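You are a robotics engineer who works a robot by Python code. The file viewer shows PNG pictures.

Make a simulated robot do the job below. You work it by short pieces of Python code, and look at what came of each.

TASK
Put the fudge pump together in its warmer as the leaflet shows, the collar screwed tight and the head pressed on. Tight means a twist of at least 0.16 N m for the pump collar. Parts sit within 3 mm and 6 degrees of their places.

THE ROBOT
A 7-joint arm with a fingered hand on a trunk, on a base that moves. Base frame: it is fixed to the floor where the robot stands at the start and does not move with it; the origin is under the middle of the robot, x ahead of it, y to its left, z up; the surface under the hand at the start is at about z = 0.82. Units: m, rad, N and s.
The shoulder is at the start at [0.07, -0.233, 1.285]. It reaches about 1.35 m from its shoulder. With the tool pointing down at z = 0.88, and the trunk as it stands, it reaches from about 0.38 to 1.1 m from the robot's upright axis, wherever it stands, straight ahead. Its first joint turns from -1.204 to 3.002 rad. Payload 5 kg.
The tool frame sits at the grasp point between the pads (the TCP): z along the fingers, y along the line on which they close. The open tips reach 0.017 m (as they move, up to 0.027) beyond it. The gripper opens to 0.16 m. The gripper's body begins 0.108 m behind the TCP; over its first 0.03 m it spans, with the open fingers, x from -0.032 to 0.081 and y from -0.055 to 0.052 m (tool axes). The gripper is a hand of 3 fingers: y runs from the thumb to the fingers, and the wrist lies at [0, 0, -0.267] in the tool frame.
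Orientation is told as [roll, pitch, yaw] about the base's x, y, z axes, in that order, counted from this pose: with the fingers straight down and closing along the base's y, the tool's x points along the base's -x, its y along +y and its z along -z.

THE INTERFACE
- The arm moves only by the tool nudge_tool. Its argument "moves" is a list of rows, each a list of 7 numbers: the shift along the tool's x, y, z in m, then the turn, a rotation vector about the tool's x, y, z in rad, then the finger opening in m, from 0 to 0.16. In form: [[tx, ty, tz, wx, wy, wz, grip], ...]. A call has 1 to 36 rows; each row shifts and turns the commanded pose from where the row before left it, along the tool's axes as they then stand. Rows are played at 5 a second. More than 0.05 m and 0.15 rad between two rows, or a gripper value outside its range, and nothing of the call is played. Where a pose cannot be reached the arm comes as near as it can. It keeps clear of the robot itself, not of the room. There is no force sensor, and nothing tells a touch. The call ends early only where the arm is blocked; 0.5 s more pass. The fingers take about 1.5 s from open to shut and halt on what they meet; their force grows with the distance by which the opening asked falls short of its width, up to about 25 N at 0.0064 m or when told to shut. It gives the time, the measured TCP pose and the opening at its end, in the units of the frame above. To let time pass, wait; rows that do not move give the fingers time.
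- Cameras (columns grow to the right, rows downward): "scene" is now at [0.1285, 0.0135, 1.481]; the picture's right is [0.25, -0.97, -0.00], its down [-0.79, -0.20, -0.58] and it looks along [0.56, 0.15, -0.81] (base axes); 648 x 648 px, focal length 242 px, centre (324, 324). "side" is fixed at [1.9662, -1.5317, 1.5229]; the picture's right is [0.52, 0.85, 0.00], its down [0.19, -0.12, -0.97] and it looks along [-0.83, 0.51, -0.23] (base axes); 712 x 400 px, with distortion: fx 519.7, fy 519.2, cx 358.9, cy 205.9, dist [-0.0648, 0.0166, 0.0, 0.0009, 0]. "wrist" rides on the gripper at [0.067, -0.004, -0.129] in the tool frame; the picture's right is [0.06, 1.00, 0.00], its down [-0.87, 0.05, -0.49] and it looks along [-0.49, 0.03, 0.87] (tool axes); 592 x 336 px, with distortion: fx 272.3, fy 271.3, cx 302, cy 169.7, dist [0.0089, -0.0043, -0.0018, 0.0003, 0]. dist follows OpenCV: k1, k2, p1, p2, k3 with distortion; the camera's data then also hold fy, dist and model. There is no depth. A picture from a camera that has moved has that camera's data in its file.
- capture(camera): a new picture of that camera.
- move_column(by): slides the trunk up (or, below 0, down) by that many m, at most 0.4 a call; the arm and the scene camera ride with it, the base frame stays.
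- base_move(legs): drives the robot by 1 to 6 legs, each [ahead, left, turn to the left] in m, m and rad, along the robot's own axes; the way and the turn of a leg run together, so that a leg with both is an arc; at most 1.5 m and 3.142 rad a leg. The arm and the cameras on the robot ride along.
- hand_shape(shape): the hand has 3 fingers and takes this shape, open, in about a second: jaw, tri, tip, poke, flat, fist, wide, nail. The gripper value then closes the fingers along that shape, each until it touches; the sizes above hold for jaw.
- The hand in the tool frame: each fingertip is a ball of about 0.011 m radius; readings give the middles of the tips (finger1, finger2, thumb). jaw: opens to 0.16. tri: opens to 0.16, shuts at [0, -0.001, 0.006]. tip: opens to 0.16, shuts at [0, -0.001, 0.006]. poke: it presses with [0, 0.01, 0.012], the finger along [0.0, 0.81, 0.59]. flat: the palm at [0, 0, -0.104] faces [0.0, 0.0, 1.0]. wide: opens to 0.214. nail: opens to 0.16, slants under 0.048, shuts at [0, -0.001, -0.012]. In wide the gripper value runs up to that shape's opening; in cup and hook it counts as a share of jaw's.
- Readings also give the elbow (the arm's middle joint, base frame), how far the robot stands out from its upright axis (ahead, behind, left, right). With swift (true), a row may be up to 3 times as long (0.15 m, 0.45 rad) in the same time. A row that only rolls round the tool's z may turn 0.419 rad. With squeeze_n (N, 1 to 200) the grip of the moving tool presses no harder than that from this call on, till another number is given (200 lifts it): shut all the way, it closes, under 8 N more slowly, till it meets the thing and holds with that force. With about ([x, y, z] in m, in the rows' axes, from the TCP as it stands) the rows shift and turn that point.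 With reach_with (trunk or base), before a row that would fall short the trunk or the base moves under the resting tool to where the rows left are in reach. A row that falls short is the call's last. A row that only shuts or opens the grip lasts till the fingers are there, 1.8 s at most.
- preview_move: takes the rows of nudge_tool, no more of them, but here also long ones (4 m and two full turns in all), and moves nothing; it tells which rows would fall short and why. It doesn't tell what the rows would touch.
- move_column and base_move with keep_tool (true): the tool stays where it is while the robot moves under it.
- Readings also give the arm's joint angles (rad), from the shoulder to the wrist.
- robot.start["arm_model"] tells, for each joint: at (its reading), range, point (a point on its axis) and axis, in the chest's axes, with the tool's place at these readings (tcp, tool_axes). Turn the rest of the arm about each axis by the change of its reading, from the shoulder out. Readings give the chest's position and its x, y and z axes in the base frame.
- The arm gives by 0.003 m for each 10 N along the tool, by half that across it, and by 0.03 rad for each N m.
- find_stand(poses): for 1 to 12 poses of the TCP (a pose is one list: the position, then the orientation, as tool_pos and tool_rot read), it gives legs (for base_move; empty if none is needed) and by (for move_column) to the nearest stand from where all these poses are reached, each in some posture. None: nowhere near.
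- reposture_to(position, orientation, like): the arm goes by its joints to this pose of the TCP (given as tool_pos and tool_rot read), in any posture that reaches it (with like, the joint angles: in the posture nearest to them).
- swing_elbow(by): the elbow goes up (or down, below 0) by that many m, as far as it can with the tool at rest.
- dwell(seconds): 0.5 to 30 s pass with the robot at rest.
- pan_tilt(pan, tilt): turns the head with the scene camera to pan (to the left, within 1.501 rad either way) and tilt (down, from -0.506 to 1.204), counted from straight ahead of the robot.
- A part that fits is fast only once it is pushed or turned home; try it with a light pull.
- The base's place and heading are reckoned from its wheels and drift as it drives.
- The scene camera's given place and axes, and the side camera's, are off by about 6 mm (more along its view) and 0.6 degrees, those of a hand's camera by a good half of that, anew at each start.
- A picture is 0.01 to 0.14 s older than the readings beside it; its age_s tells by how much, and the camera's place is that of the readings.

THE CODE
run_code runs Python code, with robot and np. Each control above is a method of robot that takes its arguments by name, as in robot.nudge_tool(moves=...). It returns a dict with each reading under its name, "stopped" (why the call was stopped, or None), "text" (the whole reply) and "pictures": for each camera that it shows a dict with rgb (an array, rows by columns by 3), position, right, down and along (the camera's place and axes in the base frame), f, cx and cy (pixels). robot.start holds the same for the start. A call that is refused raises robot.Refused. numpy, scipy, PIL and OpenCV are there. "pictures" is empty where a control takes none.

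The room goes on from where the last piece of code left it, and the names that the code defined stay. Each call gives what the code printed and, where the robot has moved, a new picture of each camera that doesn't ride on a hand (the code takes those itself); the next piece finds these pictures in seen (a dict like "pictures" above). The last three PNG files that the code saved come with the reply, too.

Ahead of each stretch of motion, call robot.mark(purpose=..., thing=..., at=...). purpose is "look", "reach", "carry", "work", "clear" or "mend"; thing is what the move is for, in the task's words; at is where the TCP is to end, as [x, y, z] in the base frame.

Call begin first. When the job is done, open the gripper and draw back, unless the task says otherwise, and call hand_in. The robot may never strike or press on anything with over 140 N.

Request:
begin()

```text
The code runs in /workdir/runs/start0.
clock: 0.0
tool_pos: [0.6321, -0.2853, 1.2448]
tool_rot: [-0.001, 0.001, 0.0]
width: 0.16
shape: jaw
fingertips: [[0.0154, 0.0898, 0.0064], [-0.0145, 0.0898, 0.0071], [-0.0002, -0.0916, 0.0057]]
joint angles: [-0.361, 2.56, 0.569, 2.065, -1.016, 0.744, 1.192]
elbow: [0.267, -0.5234, 1.7229]
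trunk travel left (down, up): [-0.675, 0.265]
robot x, y, heading: [-0.0033, -0.001, 0.002]
stands out: [0.697, 0.28, 0.28, 0.628]
chest position: [0.0041, -0.0053, 1.2848]
chest axes: [[1.0, 0.0, -0.0032], [0.0, 1.0, 0.0039], [0.0032, -0.0039, 1.0]]
head pan, tilt: [0.257, 0.946]
at 0 s; pictures: scene, side
```

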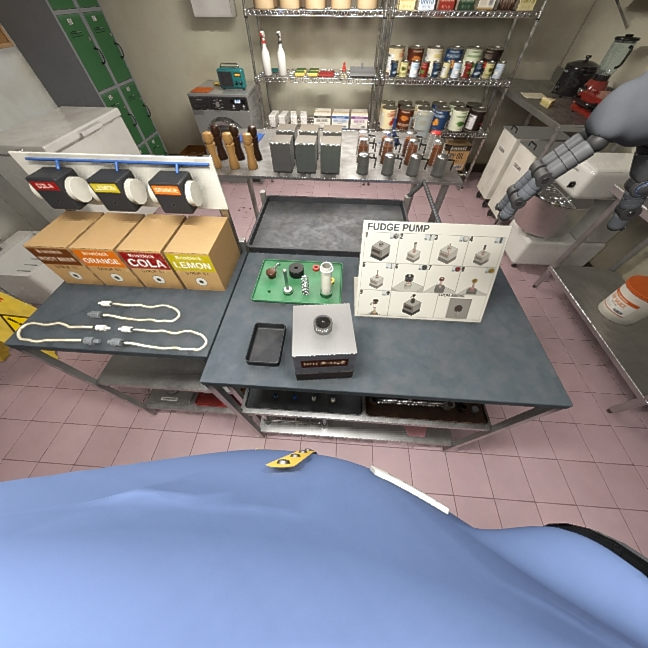

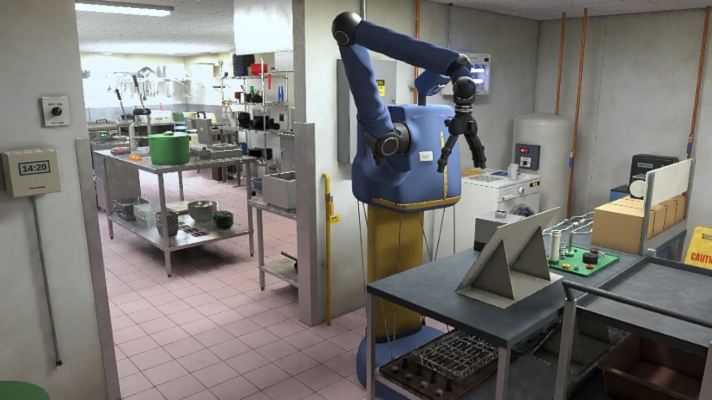

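```python
from PIL import Image
import cv2, json
print({k:(v if k!='pictures' else list(v)) for k,v in robot.start.items() if k not in('text',)})
def save(rgb,name,box=None,s=1):
    im=Image.fromarray(np.asarray(rgb).astype(np.uint8))
    if box: im=im.crop(box)
    if s!=1: im=im.resize((int(im.width*s),int(im.height*s)),Image.LANCZOS)
    im.save(name)
p=robot.start['pictures']['scene']
print({k:v for k,v in p.items() if k!='rgb'})
save(p['rgb'],'a.png',(345,210,520,330),6)
save(p['rgb'],'b.png',(235,245,375,385),7)
w=robot.capture(camera='wrist')
pw=w['pictures']['wrist']
print({k:v for k,v in pw.items() if k!='rgb'})
save(pw['rgb'],'c.png',None,2)
```

```text
{'stopped': None, 'clock': 0.0, 'tool_pos': [0.6321, -0.2853, 1.2448], 'tool_rot': [-0.001, 0.001, 0.0], 'width': 0.16, 'shape': 'jaw', 'fingertips': [[0.0154, 0.0898, 0.0064], [-0.0145, 0.0898, 0.0071], [-0.0002, -0.0916, 0.0057]], 'joint angles': [-0.361, 2.56, 0.569, 2.065, -1.016, 0.744, 1.192], 'elbow': [0.267, -0.5234, 1.7229], 'trunk travel left (down, up)': [-0.675, 0.265], 'robot x, y, heading': [-0.0033, -0.001, 0.002], 'stands out': [0.697, 0.28, 0.28, 0.628], 'chest position': [0.0041, -0.0053, 1.2848], 'chest axes': [[1.0, 0.0, -0.0032], [0.0, 1.0, 0.0039], [0.0032, -0.0039, 1.0]], 'head pan, tilt': [0.257, 0.946], 'pictures': ['scene', 'wrist', 'side'], 'arm_model': {'at': [-0.36041, 2.56057, 0.5688, 2.06438, -1.01596, 0.74334, 1.19241], 'range': [[-1.15192, 2.96706], [-0.40143, 2.56563], [-2.56563, 2.56563], [0.03491, 2.51327], [-1.46608, 1.46608], [-2.00713, 2.00713], [-3.00197, 3.00197]], 'point': [[0.0659, -0.1402, 0.0013], [0.0659, -0.2281, 0.0017], [0.1151, -0.3201, 0.134], [0.2637, -0.5177, 0.4419], [0.5641, -0.25, 0.3026], [0.6237, -0.274, 0.2337], [0.624, -0.2744, 0.1787]], 'axis': [[0.0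, -1.0, 0.0039], [-0.9369, 0.0014, 0.3497], [0.2923, -0.5459, 0.7852], [-0.3429, 0.7067, 0.6189], [0.6803, -0.2675, 0.6824], [0.3699, 0.9291, -0.0046], [0.0055, -0.0071, -1.0]], 'slides': [False, False, False, False, False, False, False], 'tcp': [0.6252, -0.2759, -0.033], 'tool_axes': [[-1.0, 0.0005, -0.0055], [0.0005, 1.0, -0.0071], [0.0055, -0.0071, -1.0]]}}
{'position': array([0.1285, 0.0135, 1.481 ]), 'right': array([ 0.2536, -0.9673, -0.0046]), 'down': array([-0.7867, -0.2035, -0.5829]), 'along': array([ 0.5629,  0.1515, -0.8125]), 'f': 241.8, 'cx': 324.0, 'cy': 324.0, 'age_s': 0.038}
{'position': array([ 0.5653, -0.2917,  1.3745]), 'right': array([-6.210e-02,  9.981e-01,  3.000e-04]), 'down': array([0.8698, 0.054 , 0.4904]), 'along': array([ 0.4895,  0.0308, -0.8714]), 'f': 272.3, 'cx': 302.0, 'cy': 169.7, 'fy': 271.3, 'dist': array([ 0.0089, -0.0043, -0.0018,  0.0003,  0.    ]), 'model': 'radial', 'age_s': 0.03}
at 0 s; pictures: a.png, b.png, c.png
```

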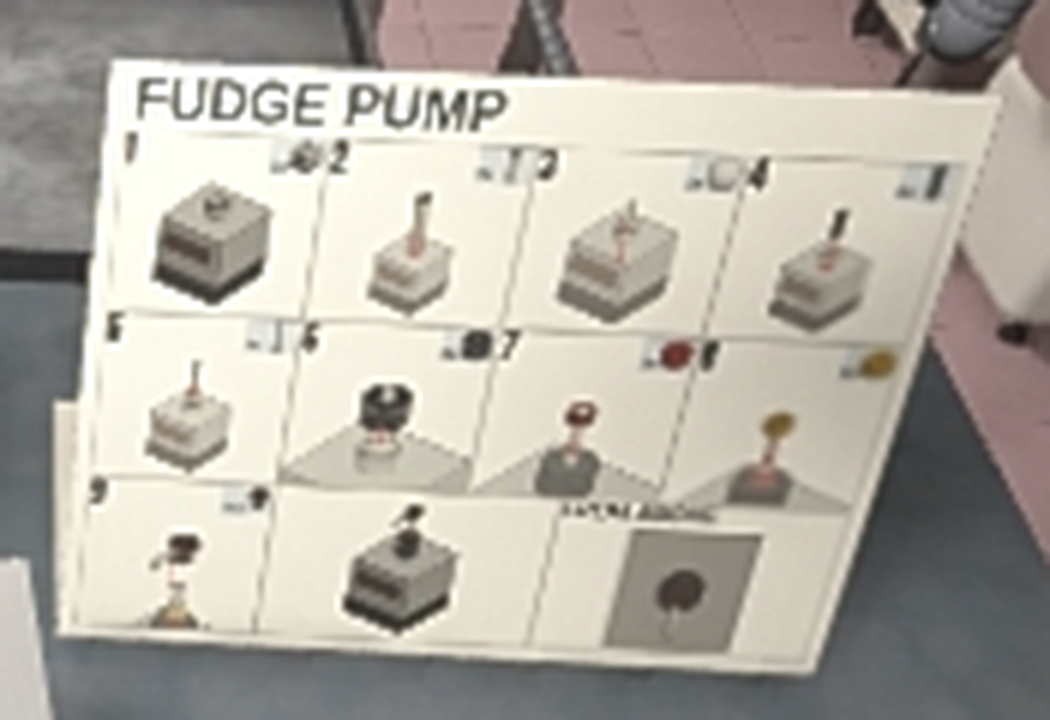

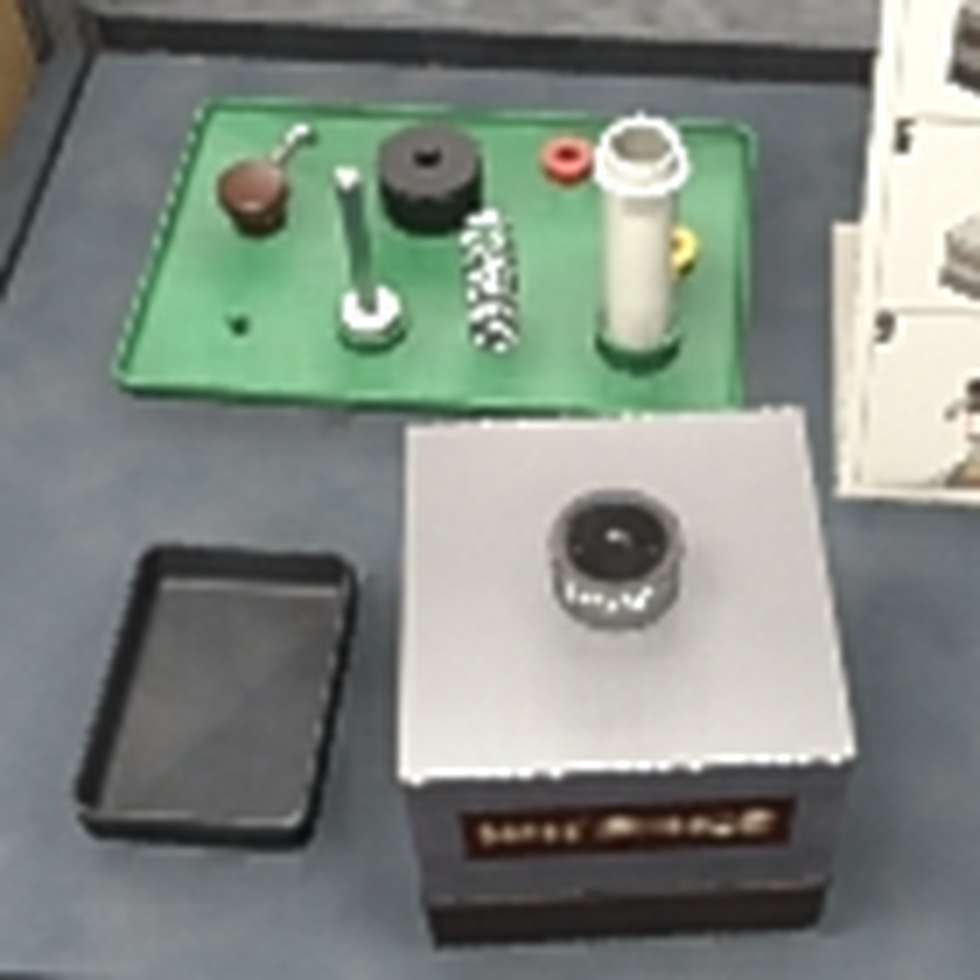

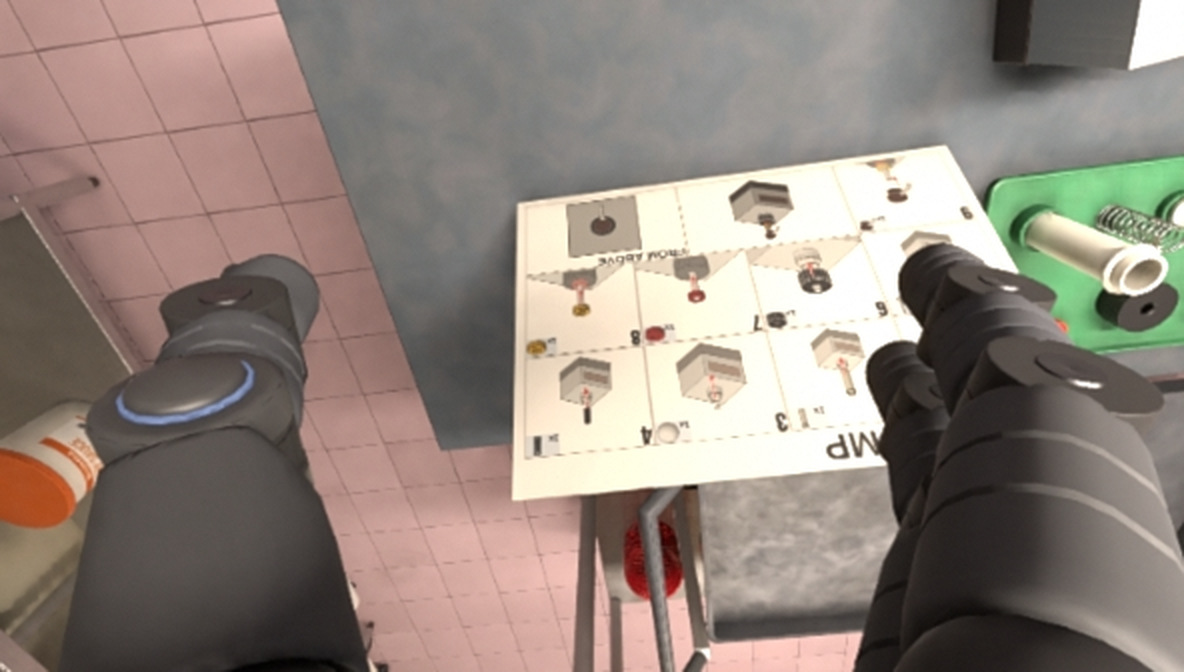

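```python
im=Image.fromarray(pw['rgb']).rotate(180)
im.crop((100,80,345,270)).resize((245*6,190*6),Image.BICUBIC).save('a.png')
im.crop((0,150,120,270)).resize((120*8,120*8),Image.BICUBIC).save('b.png')
ps=robot.start['pictures']['side']
print({k:v for k,v in ps.items() if k!='rgb'})
save(ps['rgb'],'c.png',(450,190,650,310),6)
```

```text
{'position': array([ 1.9662, -1.5317,  1.5229]), 'right': array([0.5242, 0.8516, 0.    ]), 'down': array([ 0.1928, -0.1186, -0.974 ]), 'along': array([-0.8295,  0.5105, -0.2264]), 'f': 519.7, 'cx': 358.9, 'cy': 205.9, 'fy': 519.2, 'dist': array([-0.0648,  0.0166,  0.    ,  0.0009,  0.    ]), 'model': 'radial', 'age_s': 0.029}
at 0 s; pictures: a.png, b.png, c.png
```

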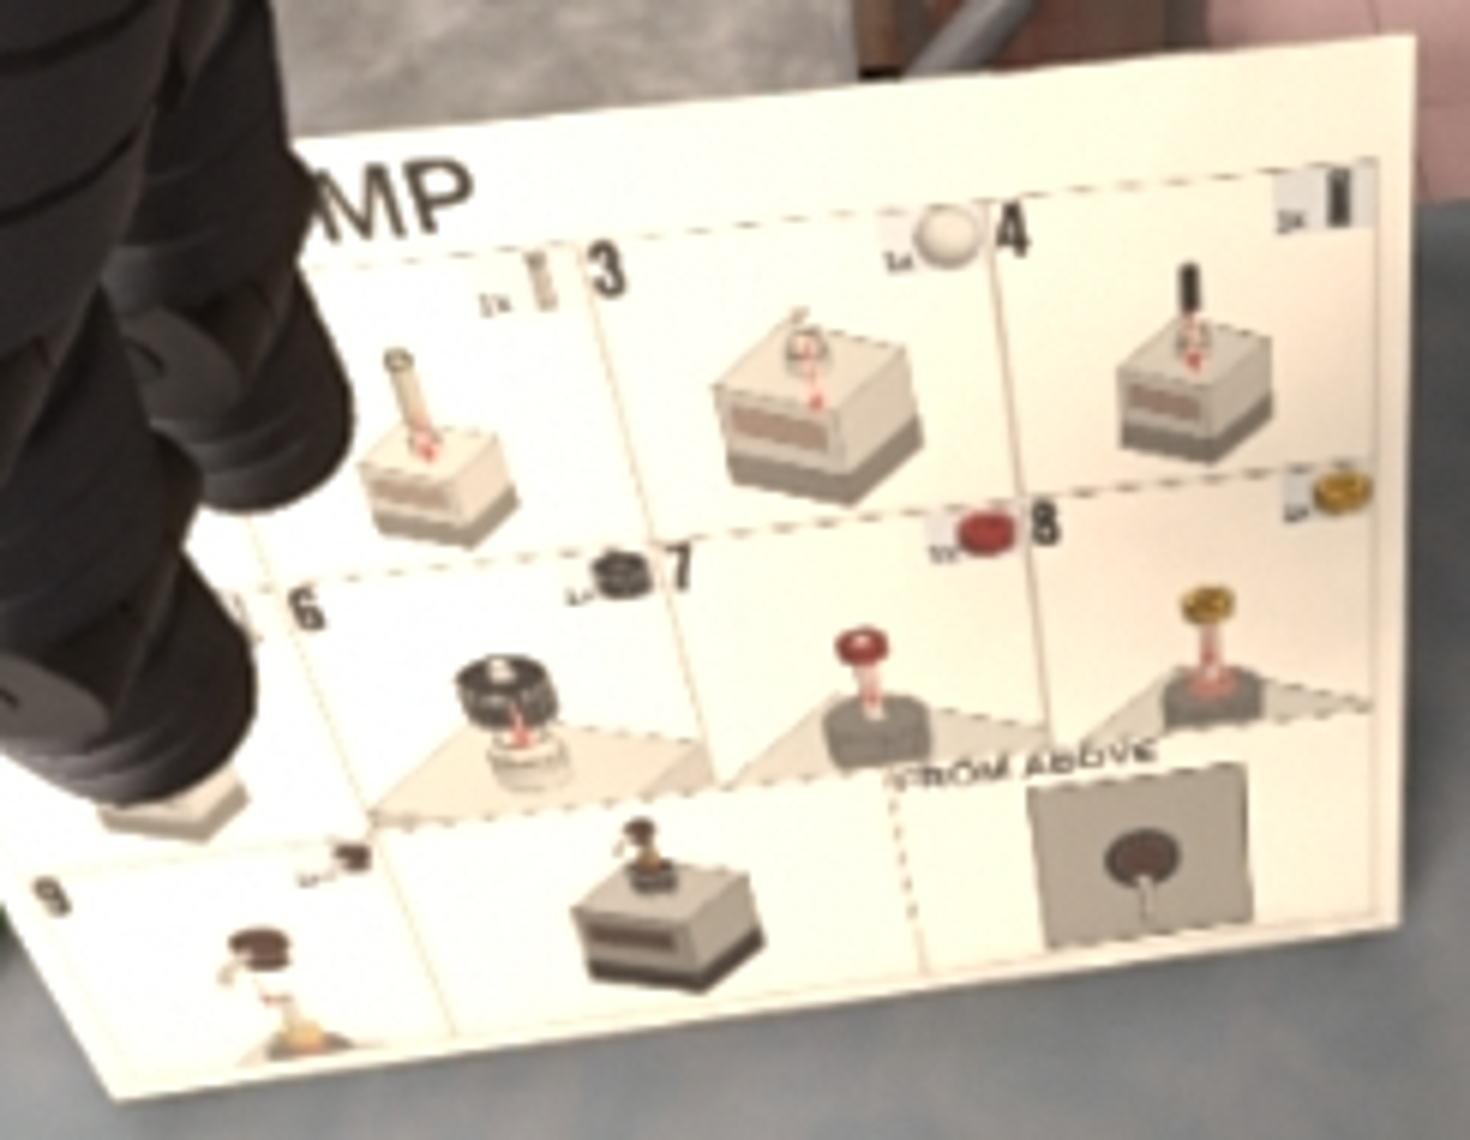

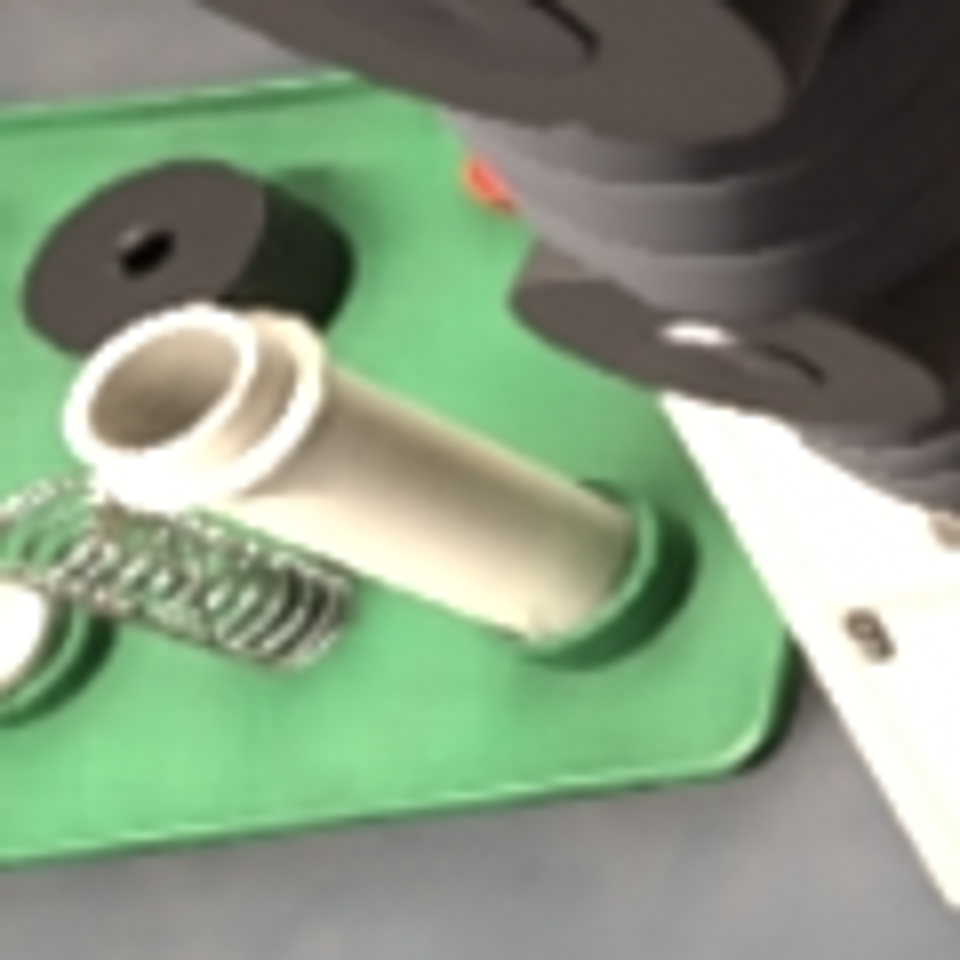

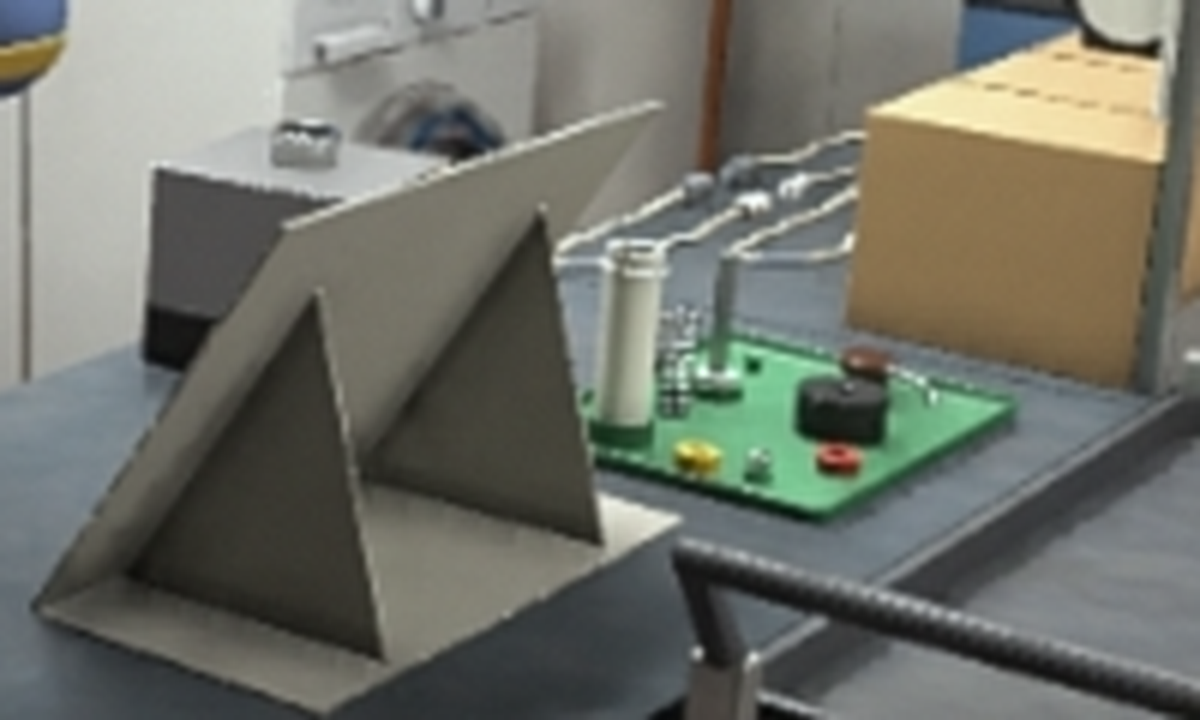

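```python
from scipy.spatial.transform import Rotation as Rot
from scipy.optimize import least_squares
def K(p): return np.array([[p['f'],0,p['cx']],[0,p.get('fy',p['f']),p['cy']],[0,0,1.]])
def Rc(p):
    M=np.array([p['right'],p['down'],p['along']],float).T
    U,S,Vt=np.linalg.svd(M); return U@Vt
def ray(p,u,v):
    d=np.array(p.get('dist',np.zeros(5)),float)
    x=cv2.undistortPoints(np.array([[[u,v]]],float),K(p),d)[0,0]
    r=Rc(p)@np.array([x[0],x[1],1.]); return np.array(p['position'],float),r/np.linalg.norm(r)
def proj(p,X):
    X=np.atleast_2d(np.array(X,float))
    Y=(X-np.array(p['position']))@Rc(p)
    d=np.array(p.get('dist',np.zeros(5)),float)
    uv,_=cv2.projectPoints(Y,np.zeros(3),np.zeros(3),K(p),d)
    return uv[:,0,:].squeeze()
def onz(p,u,v,z):
    o,r=ray(p,u,v); return o+r*(z-o[2])/r[2]
def tri(*obs):
    A=np.zeros((3,3));b=np.zeros(3)
    rs=[ray(*o) for o in obs]
    for o,r in rs:
        M=np.eye(3)-np.outer(r,r);A+=M;b+=M@o
    X=np.linalg.solve(A,b)
    return X,[round(float(np.linalg.norm(np.cross(X-o,r))),4) for o,r in rs]
np.set_printoptions(precision=4,suppress=True)
P0=p; S0=ps; W0=pw
sc=lambda x,y:(P0,235+x/7-.5,245+y/7-.5)
sd=lambda x,y:(S0,450+x/6-.5,190+y/6-.5)
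wr=lambda x,y:(W0,591-(x/8-.5),335-(150+y/8-.5))
print('cyl top',tri(sc(640,143),sd(633,245),wr(162,390)))
print('cyl top sc/wr',tri(sc(640,143),wr(162,390)))
print('collar top',tri(sc(428,157),sd(843,385),wr(147,252)))
print('collar top',tri(sc(428,157),wr(147,252)))
print('rod top',tri(sc(347,178),sd(730,258)))
print('red',tri(sc(567,157),sd(838,453)))
print('yellow',tri(sc(675,245),sd(697,451)))
print('head',tri(sc(253,185),sd(866,357)))
print('spout',tri(sc(300,133),sd(932,388)))
print('spring top',tri(sc(488,228),sd(683,312)))
print('neck',tri(sc(617,538),sd(305,126)))
print('peg',tri(sc(238,322),sd(753,362)))
print('ball',onz(*sd(758,463),0.84))
print('warmer corners',tri(sc(853,755),sd(155,168)))
for c in [(408,428),(802,410),(853,755),(402,778)]: print(onz(*sc(*c),0.96))
for c in [(208,100),(752,125),(115,380)]: print('tray',onz(*sc(*c),0.83))
```

```text
cyl top (array([0.7062, 0.1558, 0.9673]), [0.0058, 0.0035, 0.0054])
cyl top sc/wr (array([0.713 , 0.1616, 0.9596]), [0.0035, 0.0035])
collar top (array([0.7797, 0.2917, 0.8668]), [0.0062, 0.0028, 0.0065])
collar top (array([0.7874, 0.2992, 0.8572]), [0.0046, 0.0046])
rod top (array([0.6813, 0.2951, 0.9357]), [0.0042, 0.0042])
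red (array([0.8208, 0.2308, 0.8463]), [0.0029, 0.0029])
yellow (array([0.7684, 0.1563, 0.8462]), [0.0031, 0.0031])
head (array([0.7376, 0.3796, 0.8643]), [0.0035, 0.0035])
spout (array([0.7916, 0.3756, 0.8568]), [0.0027, 0.0027])
spring top (array([0.6931, 0.2317, 0.9093]), [0.0033, 0.0033])
neck (array([0.4607, 0.1046, 1.0071]), [0.0032, 0.0032])
peg (array([0.6612, 0.3613, 0.8427]), [0.0032, 0.0032])
ball [0.7958 0.1789 0.84  ]
warmer corners (array([0.4127, 0.0093, 0.9784]), [0.0043, 0.0043])
[0.5288 0.2115 0.96  ]
[0.5776 0.0605 0.96  ]
[0.4267 0.0124 0.96  ]
[0.3786 0.162  0.96  ]
tray [0.8374 0.4568 0.83  ]
tray [0.8951 0.1425 0.83  ]
tray [0.6215 0.4169 0.83  ]
at 0 s; pictures: none, as the robot has not moved
```

```python
sl=lambda x,y:(P0,345+x/6-.5,210+y/6-.5)
wl=lambda x,y:(W0,x/2-.5,y/2-.5)
print('leaf TL',tri(sl(111,60),sd(660,103)))
print('leaf TR',tri(sl(1000,100),sd(288,230),wl(513,499)))
print('leaf BR',tri(sl(815,672),sd(33,607),wl(517,203)))
print('leaf BL',tri(sl(60,633),wl(946,146)))
print('base back L',onz(*sd(682,520),0.822), onz(*sl(55,402),0.822))
R0=np.diag([-1.,1,-1])
def Rof(rpy): return Rot.from_euler('xyz',rpy).as_matrix()@R0
def rel(p0,Ra,p1,Rb,g):
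    return list(Ra.T@(np.array(p1)-p0))+list(Rot.from_matrix(Ra.T@Rb).as_rotvec())+[g]
st=robot.start
pc=np.array(st['tool_pos']);Rc0=Rof(st['tool_rot'])
for yaw in [0,0.31,0.8,1.57,-0.8,-1.57]:
    pts=[(0.71,0.16,1.1),(0.71,0.16,0.955),(0.71,0.16,1.16),(0.46,0.105,1.16),(0.46,0.105,1.0),(0.46,0.105,1.15),(0.8,0.18,0.84),(0.74,0.38,0.86)]
    rows=[];a=pc;Ra=Rc0
    for q in pts:
        Rb=Rof([0,0,yaw]);rows.append(rel(a,Ra,q,Rb,0.1));a=np.array(q);Ra=Rb
    r=robot.preview_move(moves=rows)
    print(yaw,r['text'])
```

```text
leaf TL (array([0.7788, 0.0698, 1.0917]), [0.0025, 0.0025])
leaf TR (array([ 0.8607, -0.3386,  1.0877]), [0.0024, 0.0015, 0.0016])
leaf BR (array([ 0.7164, -0.3688,  0.8326]), [0.0043, 0.0038, 0.0017])
leaf BL (array([0.6411, 0.0421, 0.8276]), [0.0028, 0.0028])
base back L [0.8062 0.0909 0.822 ] [0.8346 0.0821 0.822 ]
0 would fall short: row 1, 2, 3, 4, 5, 6, 7, 8 (row 1: joint 2, 5 at its end (1 is at the shoulder); short by 0.296 m and 0.0 rad; another posture of the arm reaches the last pose; with reach_with the robot looks for a place from which the rows are in reach)
fingertips at the last pose, as now bent (base frame): [[0.726, 0.471, 0.855], [0.756, 0.471, 0.855], [0.74, 0.289, 0.857]]
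0.31 would fall short: row 1, 2, 3, 4, 5, 6, 7, 8 (row 1: joint 2, 5 at its end (1 is at the shoulder); short by 0.296 m and 0.209 rad; another posture of the arm reaches the last pose; with reach_with the robot looks for a place from which the rows are in reach)
fingertips at the last pose, as now bent (base frame): [[0.699, 0.462, 0.855], [0.727, 0.471, 0.855], [0.769, 0.293, 0.857]]
0.8 would fall short: row 1, 2, 3, 4, 5, 6, 7, 8 (row 1: joint 2, 5 at its end (1 is at the shoulder); short by 0.296 m and 0.506 rad; another posture of the arm reaches the last pose; with reach_with the robot looks for a place from which the rows are in reach)
fingertips at the last pose, as now bent (base frame): [[0.666, 0.433, 0.855], [0.686, 0.455, 0.855], [0.806, 0.317, 0.857]]
1.57 would fall short: row 1, 2, 3, 4, 5, 6, 7, 8 (row 1: joint 2, 5 at its end (1 is at the shoulder); short by 0.291 m and 0.96 rad; another posture of the arm reaches the last pose; with reach_with the robot looks for a place from which the rows are in reach)
fingertips at the last pose, as now bent (base frame): [[0.65, 0.366, 0.855], [0.65, 0.396, 0.855], [0.832, 0.381, 0.857]]
-0.8 would fall short: row 1, 2, 3, 4, 5, 6, 7, 8 (row 1: joint 2, 5 at its end (1 is at the shoulder); short by 0.296 m and 0.506 rad; another posture of the arm reaches the last pose; with reach_with the robot looks for a place from which the rows are in reach)
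fingertips at the last pose, as now bent (base frame): [[0.795, 0.454, 0.855], [0.816, 0.433, 0.855], [0.674, 0.317, 0.857]]
-1.57 would fall short: row 1, 2, 3, 4, 5, 6, 7, 8 (row 1: joint 2, 5 at its end (1 is at the shoulder); short by 0.291 m and 0.96 rad; another posture of the arm reaches the last pose; with reach_with the robot looks for a place from which the rows are in reach)
fingertips at the last pose, as now bent (base frame): [[0.831, 0.396, 0.855], [0.831, 0.366, 0.855], [0.649, 0.381, 0.857]]
at 0 s; pictures: scene, side
```

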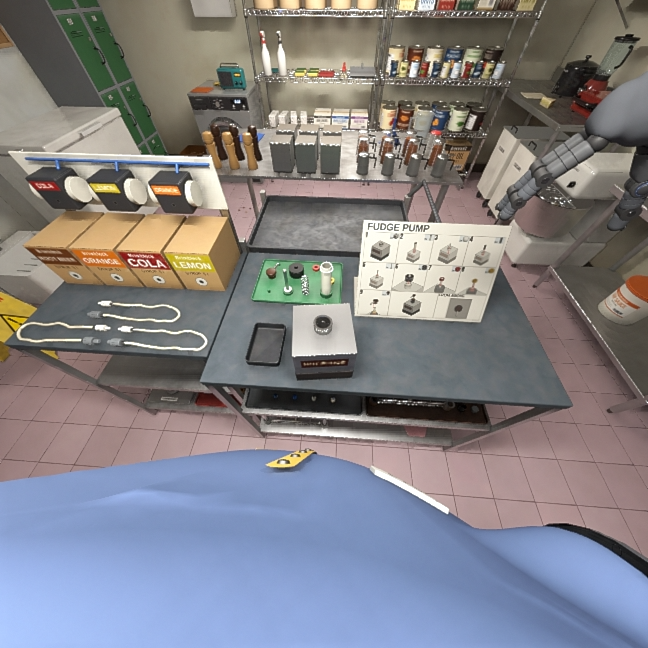

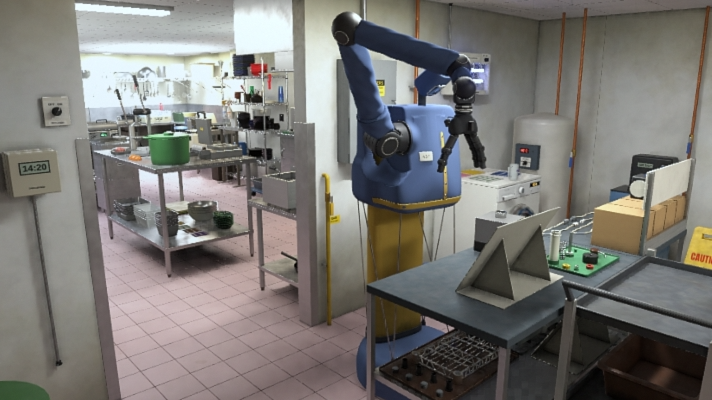

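```python
am=st['arm_model']
q_at=np.array(am['at']);rng=np.array(am['range']);PT=np.array(am['point']);AX=np.array(am['axis']);AX/=np.linalg.norm(AX,axis=1)[:,None]
tcp0=np.array(am['tcp']);TA=np.array(am['tool_axes']).T
U,S_,Vt=np.linalg.svd(TA);TA=U@Vt
def rodr(a,t):
    Kk=np.array([[0,-a[2],a[1]],[a[2],0,-a[0]],[-a[1],a[0],0]]);return np.eye(3)+np.sin(t)*Kk+(1-np.cos(t))*Kk@Kk
def fk(q,full=False):
    R=np.eye(3);t=np.zeros(3);pts=[];axs=[]
    for i in range(7):
        pts.append(R@PT[i]+t);axs.append(R@AX[i])
        Ri=rodr(AX[i],q[i]-q_at[i]);t=t+R@(PT[i]-Ri@PT[i]);R=R@Ri
    if full: return R@tcp0+t,R@TA,np.array(pts),np.array(axs)
    return R@tcp0+t,R@TA
def ik(pt,Rt,q0,it=60,center=0.3):
    q=np.array(q0,float);mid=rng.mean(1);hr=(rng[:,1]-rng[:,0])/2
    for k in range(it):
        p_,R_,pts,axs=fk(q,True)
        e=np.r_[pt-p_,0.3*cv2.Rodrigues(Rt@R_.T)[0].ravel()]
        J=np.vstack([np.cross(axs,p_-pts).T,0.3*axs.T])
        Jp=J.T@np.linalg.inv(J@J.T+1e-4*np.eye(6))
        g=-((q-mid)/hr)**5/hr; g[6]=0
        dq=Jp@e+(center if k<it-8 else 0)*(np.eye(7)-Jp@J)@g
        n=np.abs(dq).max()
        if n>0.3:dq*=0.3/n
        q=np.clip(q+dq,rng[:,0],rng[:,1])
    p_,R_=fk(q)
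    return q,np.linalg.norm(pt-p_)+0.3*np.linalg.norm(cv2.Rodrigues(Rt@R_.T)[0])
def tochest(pt,R,bx,by,bh,cz):
    Rz=rodr(np.array([0,0,1.]),bh);return Rz.T@(np.array(pt)-[bx,by,cz]),Rz.T@R
work=[(0.71,0.16,1.16),(0.46,0.105,1.16),(0.46,0.105,1.0),(0.8,0.18,0.84),(0.74,0.38,0.86),(0.68,0.295,0.93),(0.68,0.295,1.12)]
for (bx,by,bh,cz) in [(0,0,0,1.285),(0,0,0,1.53),(0,0,0.5,1.285),(0,0,0.5,1.45),(0,0,0.5,1.53),(0,0,0.8,1.53),(-0.1,0.25,0,1.53),(-0.1,0.25,0,1.285),(-0.1,0.25,0.3,1.45)]:
    print(bx,by,bh,cz)
    q=q_at.copy()
    for w_ in work:
        q,e=ik(*tochest(w_,Rof([0,0,0.3]),bx,by,bh,cz),q)
        print('   ',w_,np.round(q,2),round(e,3),'marg',np.round(np.minimum(q-rng[:,0],rng[:,1]-q)[:6].min(),2),'elbow',np.round(fk(q,True)[2][3],2))
print(robot.find_stand(poses=[list(w_)+[0,0,0.3] for w_ in work])['text'])
for c in [(200,381),(572,405),(244,252)]: print(onz(P0,*c,0.82))
```

```text
0 0 0 1.285
    (0.71, 0.16, 1.16) [-1.04  2.57  1.33  1.75 -1.31  0.49  1.3 ] 0.372 marg 0.0 elbow [ 0.49 -0.5   0.24]
    (0.46, 0.105, 1.16) [-0.89  2.57  1.44  2.27 -1.13  0.52  1.8 ] 0.225 marg 0.0 elbow [ 0.45 -0.5   0.31]
    (0.46, 0.105, 1.0) [-1.15  2.57  1.38  2.34 -1.21  0.18  1.85] 0.281 marg 0.0 elbow [ 0.52 -0.5   0.2 ]
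    (0.8, 0.18, 0.84) [-1.15  2.57  1.07  1.66 -1.01  0.19  1.27] 0.55 marg 0.0 elbow [ 0.52 -0.51  0.19]
    (0.74, 0.38, 0.86) [-1.15  2.57  1.18  1.72 -1.04  0.14  1.55] 0.762 marg 0.0 elbow [ 0.52 -0.5   0.19]
    (0.68, 0.295, 0.93) [-1.15  2.57  1.24  1.83 -1.12  0.19  1.56] 0.594 marg 0.0 elbow [ 0.52 -0.5   0.19]
    (0.68, 0.295, 1.12) [-1.1   2.57  1.37  1.77 -1.26  0.42  1.5 ] 0.539 marg 0.0 elbow [ 0.51 -0.5   0.22]
0 0 0 1.53
    (0.71, 0.16, 1.16) [-1.15  2.57  1.17  1.83 -1.12  0.19  1.38] 0.434 marg 0.0 elbow [ 0.52 -0.5   0.19]
    (0.46, 0.105, 1.16) [-1.15  2.57  1.24  2.34 -1.13  0.02  1.84] 0.334 marg 0.0 elbow [ 0.52 -0.5   0.19]
    (0.46, 0.105, 1.0) [-1.15  2.57  1.01  2.31 -0.98 -0.26  1.8 ] 0.474 marg 0.0 elbow [ 0.52 -0.51  0.18]
    (0.8, 0.18, 0.84) [-1.15  2.57  0.86  1.66 -0.75 -0.02  1.31] 0.753 marg 0.0 elbow [ 0.52 -0.51  0.18]
    (0.74, 0.38, 0.86) [-1.15  2.57  0.99  1.75 -0.83 -0.1   1.58] 0.934 marg 0.0 elbow [ 0.52 -0.51  0.18]
    (0.68, 0.295, 0.93) [-1.15  2.57  1.01  1.86 -0.89 -0.08  1.58] 0.759 marg 0.0 elbow [ 0.52 -0.51  0.18]
    (0.68, 0.295, 1.12) [-1.15  2.57  1.19  1.84 -1.07  0.13  1.57] 0.622 marg 0.0 elbow [ 0.52 -0.5   0.19]
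0 0 0.5 1.285
    (0.71, 0.16, 1.16) [-0.73  2.57  0.86  1.95 -1.14  0.57  1.44] 0.001 marg 0.0 elbow [ 0.41 -0.51  0.35]
    (0.46, 0.105, 1.16) [-0.6   2.51  1.08  2.48 -1.03  0.57  2.01] 0.0 marg 0.04 elbow [ 0.35 -0.53  0.38]
    (0.46, 0.105, 1.0) [-0.92  2.57  1.    2.51 -1.03  0.17  2.05] 0.017 marg 0.0 elbow [ 0.47 -0.51  0.28]
    (0.8, 0.18, 0.84) [-1.15  2.57  0.75  1.72 -0.9   0.23  1.35] 0.073 marg 0.0 elbow [ 0.52 -0.51  0.18]
    (0.74, 0.38, 0.86) [-1.15  2.57  0.97  1.62 -1.02  0.25  1.51] 0.32 marg 0.0 elbow [ 0.52 -0.51  0.18]
    (0.68, 0.295, 0.93) [-1.15  2.57  1.05  1.84 -1.13  0.22  1.58] 0.145 marg 0.0 elbow [ 0.52 -0.51  0.19]
    (0.68, 0.295, 1.12) [-1.    2.57  1.15  1.82 -1.28  0.46  1.54] 0.11 marg 0.0 elbow [ 0.49 -0.5   0.26]
0 0 0.5 1.45
    (0.71, 0.16, 1.16) [-0.96  2.55  0.83  1.99 -1.03  0.32  1.5 ] 0.0 marg 0.01 elbow [ 0.47 -0.52  0.26]
    (0.46, 0.105, 1.16) [-0.93  2.57  1.    2.51 -1.03  0.16  2.05] 0.017 marg 0.0 elbow [ 0.47 -0.51  0.28]
    (0.46, 0.105, 1.0) [-1.15  2.57  0.84  2.45 -0.96 -0.19  1.98] 0.086 marg 0.0 elbow [ 0.52 -0.51  0.18]
    (0.8, 0.18, 0.84) [-1.15  2.57  0.58  1.65 -0.64  0.14  1.39] 0.276 marg 0.0 elbow [ 0.52 -0.52  0.17]
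    (0.74, 0.38, 0.86) [-1.15  2.57  0.8   1.6  -0.78  0.14  1.56] 0.466 marg 0.0 elbow [ 0.52 -0.51  0.18]
    (0.68, 0.295, 0.93) [-1.15  2.57  0.83  1.81 -0.86  0.09  1.61] 0.284 marg 0.0 elbow [ 0.52 -0.51  0.18]
    (0.68, 0.295, 1.12) [-1.15  2.57  1.09  1.84 -1.17  0.25  1.58] 0.131 marg 0.0 elbow [ 0.52 -0.51  0.19]
0 0 0.5 1.53
    (0.71, 0.16, 1.16) [-1.07  2.57  0.8   1.98 -0.98  0.21  1.5 ] 0.0 marg 0.0 elbow [ 0.5  -0.51  0.21]
    (0.46, 0.105, 1.16) [-1.12  2.57  0.98  2.5  -1.06 -0.03  2.03] 0.015 marg 0.0 elbow [ 0.51 -0.51  0.2 ]
    (0.46, 0.105, 1.0) [-1.15  2.57  0.71  2.38 -0.83 -0.32  1.93] 0.185 marg 0.0 elbow [ 0.52 -0.51  0.18]
    (0.8, 0.18, 0.84) [-1.15  2.57  0.52  1.62 -0.54  0.1   1.41] 0.388 marg 0.0 elbow [ 0.52 -0.52  0.17]
    (0.74, 0.38, 0.86) [-1.15  2.57  0.73  1.59 -0.68  0.09  1.57] 0.553 marg 0.0 elbow [ 0.52 -0.51  0.18]
    (0.68, 0.295, 0.93) [-1.15  2.57  0.75  1.79 -0.75  0.03  1.61] 0.373 marg 0.0 elbow [ 0.52 -0.51  0.18]
    (0.68, 0.295, 1.12) [-1.15  2.57  0.97  1.84 -1.03  0.18  1.6 ] 0.184 marg 0.0 elbow [ 0.52 -0.51  0.18]
0 0 0.8 1.53
    (0.71, 0.16, 1.16) [-0.81  2.28  0.44  2.13 -0.91  0.16  1.55] 0.0 marg 0.29 elbow [ 0.36 -0.64  0.24]
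    (0.46, 0.105, 1.16) [-0.87  2.37  0.6   2.51 -0.93 -0.11  2.1 ] 0.125 marg 0.0 elbow [ 0.41 -0.6   0.25]
    (0.46, 0.105, 1.0) [-1.15  2.56  0.4   2.48 -0.65 -0.44  1.98] 0.044 marg 0.0 elbow [ 0.51 -0.53  0.17]
    (0.8, 0.18, 0.84) [-1.15  2.57  0.2   1.7  -0.32  0.08  1.53] 0.222 marg 0.0 elbow [ 0.51 -0.53  0.16]
    (0.74, 0.38, 0.86) [-1.15  2.57  0.49  1.61 -0.53  0.13  1.67] 0.333 marg 0.0 elbow [ 0.52 -0.52  0.17]
    (0.68, 0.295, 0.93) [-1.15  2.57  0.47  1.86 -0.58  0.02  1.71] 0.148 marg 0.0 elbow [ 0.52 -0.52  0.17]
    (0.68, 0.295, 1.12) [-1.05  2.47  0.66  1.99 -0.9   0.16  1.69] 0.0 marg 0.09 elbow [ 0.48 -0.56  0.2 ]
-0.1 0.25 0 1.53
    (0.71, 0.16, 1.16) [-1.15  2.57  0.99  1.67 -1.09  0.27  0.95] 0.183 marg 0.0 elbow [ 0.52 -0.51  0.18]
    (0.46, 0.105, 1.16) [-1.08  2.57  0.89  2.28 -1.01  0.07  1.29] 0.005 marg 0.0 elbow [ 0.51 -0.51  0.21]
    (0.46, 0.105, 1.0) [-1.15  2.57  0.7   2.18 -0.8  -0.15  1.24] 0.148 marg 0.0 elbow [ 0.52 -0.51  0.17]
    (0.8, 0.18, 0.84) [-1.15  2.57  0.68  1.44 -0.63  0.18  0.98] 0.586 marg 0.0 elbow [ 0.52 -0.51  0.17]
    (0.74, 0.38, 0.86) [-1.15  2.57  0.84  1.59 -0.74  0.05  1.21] 0.703 marg 0.0 elbow [ 0.52 -0.51  0.18]
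    (0.68, 0.295, 0.93) [-1.15  2.57  0.85  1.7  -0.8   0.06  1.18] 0.511 marg 0.0 elbow [ 0.52 -0.51  0.18]
    (0.68, 0.295, 1.12) [-1.15  2.57  1.04  1.72 -1.05  0.21  1.15] 0.349 marg 0.0 elbow [ 0.52 -0.51  0.19]
-0.1 0.25 0 1.285
    (0.71, 0.16, 1.16) [-0.99  2.57  1.12  1.61 -1.35  0.53  0.85] 0.148 marg 0.0 elbow [ 0.48 -0.5   0.26]
    (0.46, 0.105, 1.16) [-0.66  2.54  0.98  2.26 -1.09  0.55  1.27] 0.0 marg 0.03 elbow [ 0.38 -0.52  0.37]
    (0.46, 0.105, 1.0) [-0.92  2.56  0.92  2.31 -1.02  0.23  1.31] 0.0 marg 0.01 elbow [ 0.47 -0.51  0.28]
    (0.8, 0.18, 0.84) [-1.15  2.57  0.9   1.46 -0.97  0.32  0.88] 0.347 marg 0.0 elbow [ 0.52 -0.51  0.18]
    (0.74, 0.38, 0.86) [-1.15  2.57  1.05  1.58 -1.03  0.24  1.16] 0.504 marg 0.0 elbow [ 0.52 -0.51  0.19]
    (0.68, 0.295, 0.93) [-1.15  2.57  1.11  1.72 -1.14  0.25  1.14] 0.317 marg 0.0 elbow [ 0.52 -0.5   0.19]
    (0.68, 0.295, 1.12) [-1.11  2.57  1.27  1.66 -1.36  0.43  1.06] 0.27 marg 0.0 elbow [ 0.51 -0.5   0.21]
-0.1 0.25 0.3 1.45
    (0.71, 0.16, 1.16) [-0.9   2.46  0.67  1.86 -1.01  0.37  1.05] 0.0 marg 0.1 elbow [ 0.44 -0.56  0.26]
    (0.46, 0.105, 1.16) [-0.66  2.3   0.56  2.46 -0.99  0.18  1.37] 0.0 marg 0.06 elbow [ 0.33 -0.63  0.29]
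    (0.46, 0.105, 1.0) [-1.    2.35  0.5   2.38 -0.84 -0.14  1.32] 0.0 marg 0.13 elbow [ 0.43 -0.61  0.2 ]
    (0.8, 0.18, 0.84) [-1.15  2.57  0.47  1.5  -0.57  0.27  1.06] 0.253 marg 0.0 elbow [ 0.52 -0.52  0.17]
    (0.74, 0.38, 0.86) [-1.15  2.57  0.71  1.57 -0.74  0.19  1.25] 0.377 marg 0.0 elbow [ 0.52 -0.51  0.18]
    (0.68, 0.295, 0.93) [-1.15  2.57  0.7   1.77 -0.8   0.14  1.25] 0.171 marg 0.0 elbow [ 0.52 -0.51  0.17]
    (0.68, 0.295, 1.12) [-1.09  2.57  0.9   1.83 -1.07  0.29  1.22] 0.021 marg 0.0 elbow [ 0.51 -0.51  0.21]
legs: [[0.075, 0.0, 0.0]]
by: 0.0
[0.3011 0.4317 0.82  ]
[ 0.4938 -0.5798  0.82  ]
[0.8681 0.5653 0.82  ]
at 0 s; pictures: scene, side
```

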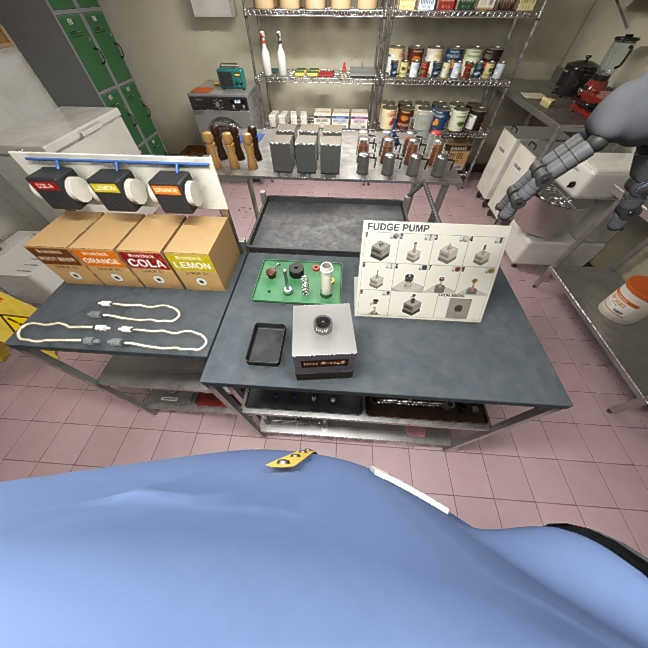

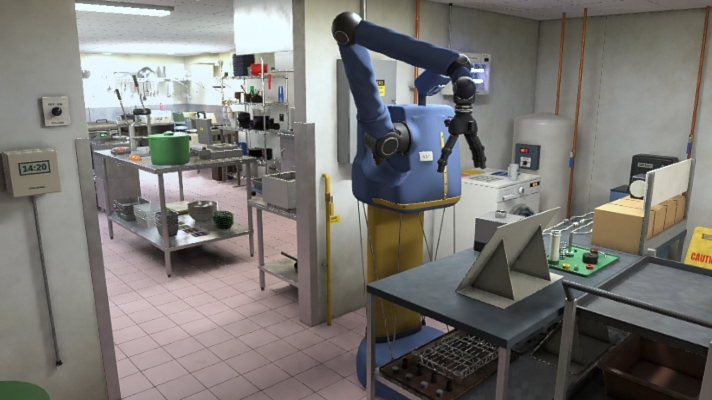

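```python
rs=np.random.RandomState(0)
def marg(q): return np.minimum(q-rng[:,0],rng[:,1]-q)[:6].min()
def best(w_,R,stand,n=10,seeds=None):
    out=[]
    for k in range(n):
        q0=np.array([rs.uniform(0.5,2.5),rs.uniform(0,1.4),rs.uniform(-2.3,-0.5),rs.uniform(1,2.2),rs.uniform(-1,1),rs.uniform(-1,1),rs.uniform(-2,2)])
        q,e=ik(*tochest(w_,R,*stand),q0)
        if e<0.002: out.append((marg(q),q))
    return max(out,key=lambda t:t[0]) if out else (-1,q)
for stand in [(0,0,0,1.285),(0,0,0,1.53),(0.05,0,0,1.45),(0,0,0.5,1.285),(0,0,0.5,1.5),(-0.05,0.25,0.2,1.285),(-0.05,0.25,0.2,1.5)]:
    print(stand)
    for w_ in work:
        m,q=best(w_,Rof([0,0,0.3]),stand,4)
        print('   ',w_,np.round(q,2),'marg',round(m,2),'elbow',np.round(fk(q,True)[2][3],2))
```

```text
(0, 0, 0, 1.285)
    (0.71, 0.16, 1.16) [ 2.27  0.05 -2.05  1.64 -1.08  0.67  1.3 ] marg 0.39 elbow [ 0.51 -0.22  0.35]
    (0.46, 0.105, 1.16) [ 2.34  0.21 -1.79  2.23 -1.04  0.56  1.79] marg 0.28 elbow [ 0.47 -0.31  0.38]
    (0.46, 0.105, 1.0) [ 2.1   0.13 -1.91  2.27 -1.03  0.24  1.82] marg 0.24 elbow [ 0.56 -0.26  0.28]
    (0.8, 0.18, 0.84) [ 1.74 -0.03 -2.06  1.34 -1.12  0.28  1.09] marg 0.35 elbow [ 0.62 -0.18  0.08]
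    (0.74, 0.38, 0.86) [ 1.73 -0.36 -2.02  1.07 -1.18  0.37  1.17] marg 0.04 elbow [0.58 0.   0.07]
    (0.68, 0.295, 0.93) [ 1.9  -0.17 -2.    1.5  -1.1   0.36  1.39] marg 0.23 elbow [ 0.59 -0.1   0.17]
    (0.68, 0.295, 1.12) [ 2.2  -0.16 -1.99  1.5  -1.08  0.66  1.4 ] marg 0.24 elbow [ 0.52 -0.1   0.31]
(0, 0, 0, 1.53)
    (0.71, 0.16, 1.16) [ 1.9   0.04 -2.05  1.66 -1.08  0.29  1.31] marg 0.39 elbow [ 0.6  -0.22  0.17]
    (0.46, 0.105, 1.16) [ 1.95  0.09 -1.98  2.25 -1.05  0.08  1.8 ] marg 0.26 elbow [ 0.59 -0.24  0.2 ]
    (0.46, 0.105, 1.0) [ 1.65  0.06 -2.08  2.12 -1.09 -0.18  1.69] marg 0.38 elbow [ 0.63 -0.23  0.03]
    (0.8, 0.18, 0.84) [ 1.32 -0.08 -1.95  1.   -1.13 -0.02  0.82] marg 0.33 elbow [ 0.6  -0.15 -0.15]
    (0.74, 0.38, 0.86) [ 1.24 -0.4  -1.85  0.63 -1.24 -0.06  0.79] marg -1 elbow [ 0.54  0.02 -0.17]
    (0.68, 0.295, 0.93) [ 1.46 -0.19 -1.98  1.27 -1.17  0.01  1.19] marg 0.21 elbow [ 0.61 -0.09 -0.07]
    (0.68, 0.295, 1.12) [ 1.81 -0.18 -2.    1.47 -1.11  0.28  1.36] marg 0.22 elbow [ 0.6  -0.09  0.12]
(0.05, 0, 0, 1.45)
    (0.71, 0.16, 1.16) [ 2.04  0.06 -2.02  1.8  -1.06  0.37  1.42] marg 0.4 elbow [ 0.57 -0.23  0.24]
    (0.46, 0.105, 1.16) [ 2.1   0.09 -1.87  2.36 -1.02  0.21  1.94] marg 0.16 elbow [ 0.56 -0.24  0.28]
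    (0.46, 0.105, 1.0) [ 1.81  0.02 -2.03  2.28 -1.07 -0.1   1.88] marg 0.23 elbow [ 0.62 -0.2   0.12]
    (0.8, 0.18, 0.84) [ 1.47 -0.02 -2.    1.3  -1.13  0.02  1.05] marg 0.34 elbow [ 0.62 -0.18 -0.07]
    (0.74, 0.38, 0.86) [ 1.43 -0.35 -1.95  1.03 -1.22  0.05  1.11] marg 0.05 elbow [ 0.58 -0.   -0.09]
    (0.68, 0.295, 0.93) [ 1.62 -0.18 -2.    1.5  -1.14  0.09  1.38] marg 0.22 elbow [ 0.61 -0.09  0.02]
    (0.68, 0.295, 1.12) [ 1.96 -0.16 -1.97  1.62 -1.08  0.36  1.5 ] marg 0.24 elbow [ 0.58 -0.1   0.2 ]
(0, 0, 0.5, 1.285)
    (0.71, 0.16, 1.16) [ 2.37  0.6  -2.21  1.94 -1.21  0.55  1.43] marg 0.26 elbow [ 0.42 -0.52  0.33]
    (0.46, 0.105, 1.16) [ 2.43  0.67 -1.92  2.48 -1.16  0.57  2.01] marg 0.04 elbow [ 0.38 -0.55  0.34]
    (0.46, 0.105, 1.0) [ 2.15  0.6  -2.05  2.51 -1.11  0.17  2.05] marg -1 elbow [ 0.48 -0.52  0.25]
    (0.8, 0.18, 0.84) [ 1.78  0.62 -2.1   1.69 -1.15  0.13  1.25] marg 0.32 elbow [ 0.54 -0.53  0.08]
    (0.74, 0.38, 0.86) [ 1.79  0.27 -2.1   1.5  -1.11  0.25  1.43] marg 0.35 elbow [ 0.61 -0.35  0.11]
    (0.68, 0.295, 0.93) [ 1.94  0.41 -2.11  1.83 -1.11  0.24  1.58] marg 0.36 elbow [ 0.56 -0.42  0.18]
    (0.68, 0.295, 1.12) [ 2.24  0.39 -2.14  1.82 -1.14  0.53  1.57] marg 0.33 elbow [ 0.49 -0.41  0.32]
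(0, 0, 0.5, 1.5)
    (0.71, 0.16, 1.16) [ 2.    0.65 -2.14  1.97 -1.16  0.2   1.46] marg 0.31 elbow [ 0.5  -0.54  0.18]
    (0.46, 0.105, 1.16) [ 2.04  0.58 -2.09  2.51 -1.11  0.04  2.04] marg 0.0 elbow [ 0.51 -0.51  0.21]
    (0.46, 0.105, 1.0) [ 1.69  0.56 -2.15  2.39 -1.13 -0.29  1.93] marg 0.13 elbow [ 0.56 -0.5   0.04]
    (0.8, 0.18, 0.84) [ 1.38  0.59 -1.94  1.46 -1.09 -0.1   1.08] marg 0.38 elbow [ 0.54 -0.51 -0.1 ]
    (0.74, 0.38, 0.86) [ 1.43  0.25 -1.98  1.27 -1.11 -0.    1.25] marg 0.36 elbow [ 0.61 -0.33 -0.09]
    (0.68, 0.295, 0.93) [ 1.57  0.4  -2.04  1.67 -1.1  -0.04  1.45] marg 0.37 elbow [ 0.6  -0.42 -0.01]
    (0.68, 0.295, 1.12) [ 1.9   0.41 -2.11  1.82 -1.11  0.2   1.57] marg 0.36 elbow [ 0.57 -0.42  0.16]
(-0.05, 0.25, 0.2, 1.285)
    (0.71, 0.16, 1.16) [ 2.36  0.62 -2.25  1.87 -1.23  0.55  1.02] marg 0.24 elbow [ 0.41 -0.53  0.32]
    (0.46, 0.105, 1.16) [ 2.52  0.89 -2.08  2.47 -1.29  0.56  1.41] marg 0.05 elbow [ 0.3  -0.64  0.3 ]
    (0.46, 0.105, 1.0) [ 0.66 -0.03  0.07  2.51 -0.06 -2.01 -1.72] marg -1 elbow [ 0.44 -0.21 -0.42]
    (0.8, 0.18, 0.84) [ 1.77  0.6  -2.1   1.6  -1.15  0.16  0.89] marg 0.32 elbow [ 0.54 -0.52  0.08]
    (0.74, 0.38, 0.86) [ 1.8   0.31 -2.1   1.6  -1.11  0.21  1.18] marg 0.36 elbow [ 0.6  -0.37  0.11]
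    (0.68, 0.295, 0.93) [ 1.95  0.47 -2.12  1.88 -1.12  0.22  1.26] marg 0.34 elbow [ 0.55 -0.45  0.18]
    (0.68, 0.295, 1.12) [ 2.26  0.45 -2.15  1.87 -1.15  0.51  1.25] marg 0.32 elbow [ 0.48 -0.44  0.32]
(-0.05, 0.25, 0.2, 1.5)
    (0.71, 0.16, 1.16) [ 1.99  0.69 -2.16  1.9  -1.17  0.21  1.06] marg 0.29 elbow [ 0.49 -0.56  0.17]
    (0.46, 0.105, 1.16) [ 2.07  0.87 -2.16  2.51 -1.21  0.04  1.44] marg 0.01 elbow [ 0.41 -0.64  0.17]
    (0.46, 0.105, 1.0) [ 1.67  0.87 -2.12  2.38 -1.18 -0.29  1.33] marg 0.14 elbow [ 0.45 -0.64  0.02]
    (0.8, 0.18, 0.84) [ 1.39  0.56 -1.94  1.37 -1.08 -0.06  0.72] marg 0.38 elbow [ 0.55 -0.5  -0.1 ]
    (0.74, 0.38, 0.86) [ 1.44  0.29 -1.99  1.38 -1.1  -0.04  1.01] marg 0.37 elbow [ 0.61 -0.36 -0.08]
    (0.68, 0.295, 0.93) [ 1.57  0.47 -2.05  1.72 -1.1  -0.06  1.14] marg 0.37 elbow [ 0.58 -0.45 -0.01]
    (0.68, 0.295, 1.12) [ 1.91  0.47 -2.11  1.87 -1.12  0.18  1.26] marg 0.35 elbow [ 0.56 -0.45  0.16]
at 0 s; pictures: none, as the robot has not moved
```

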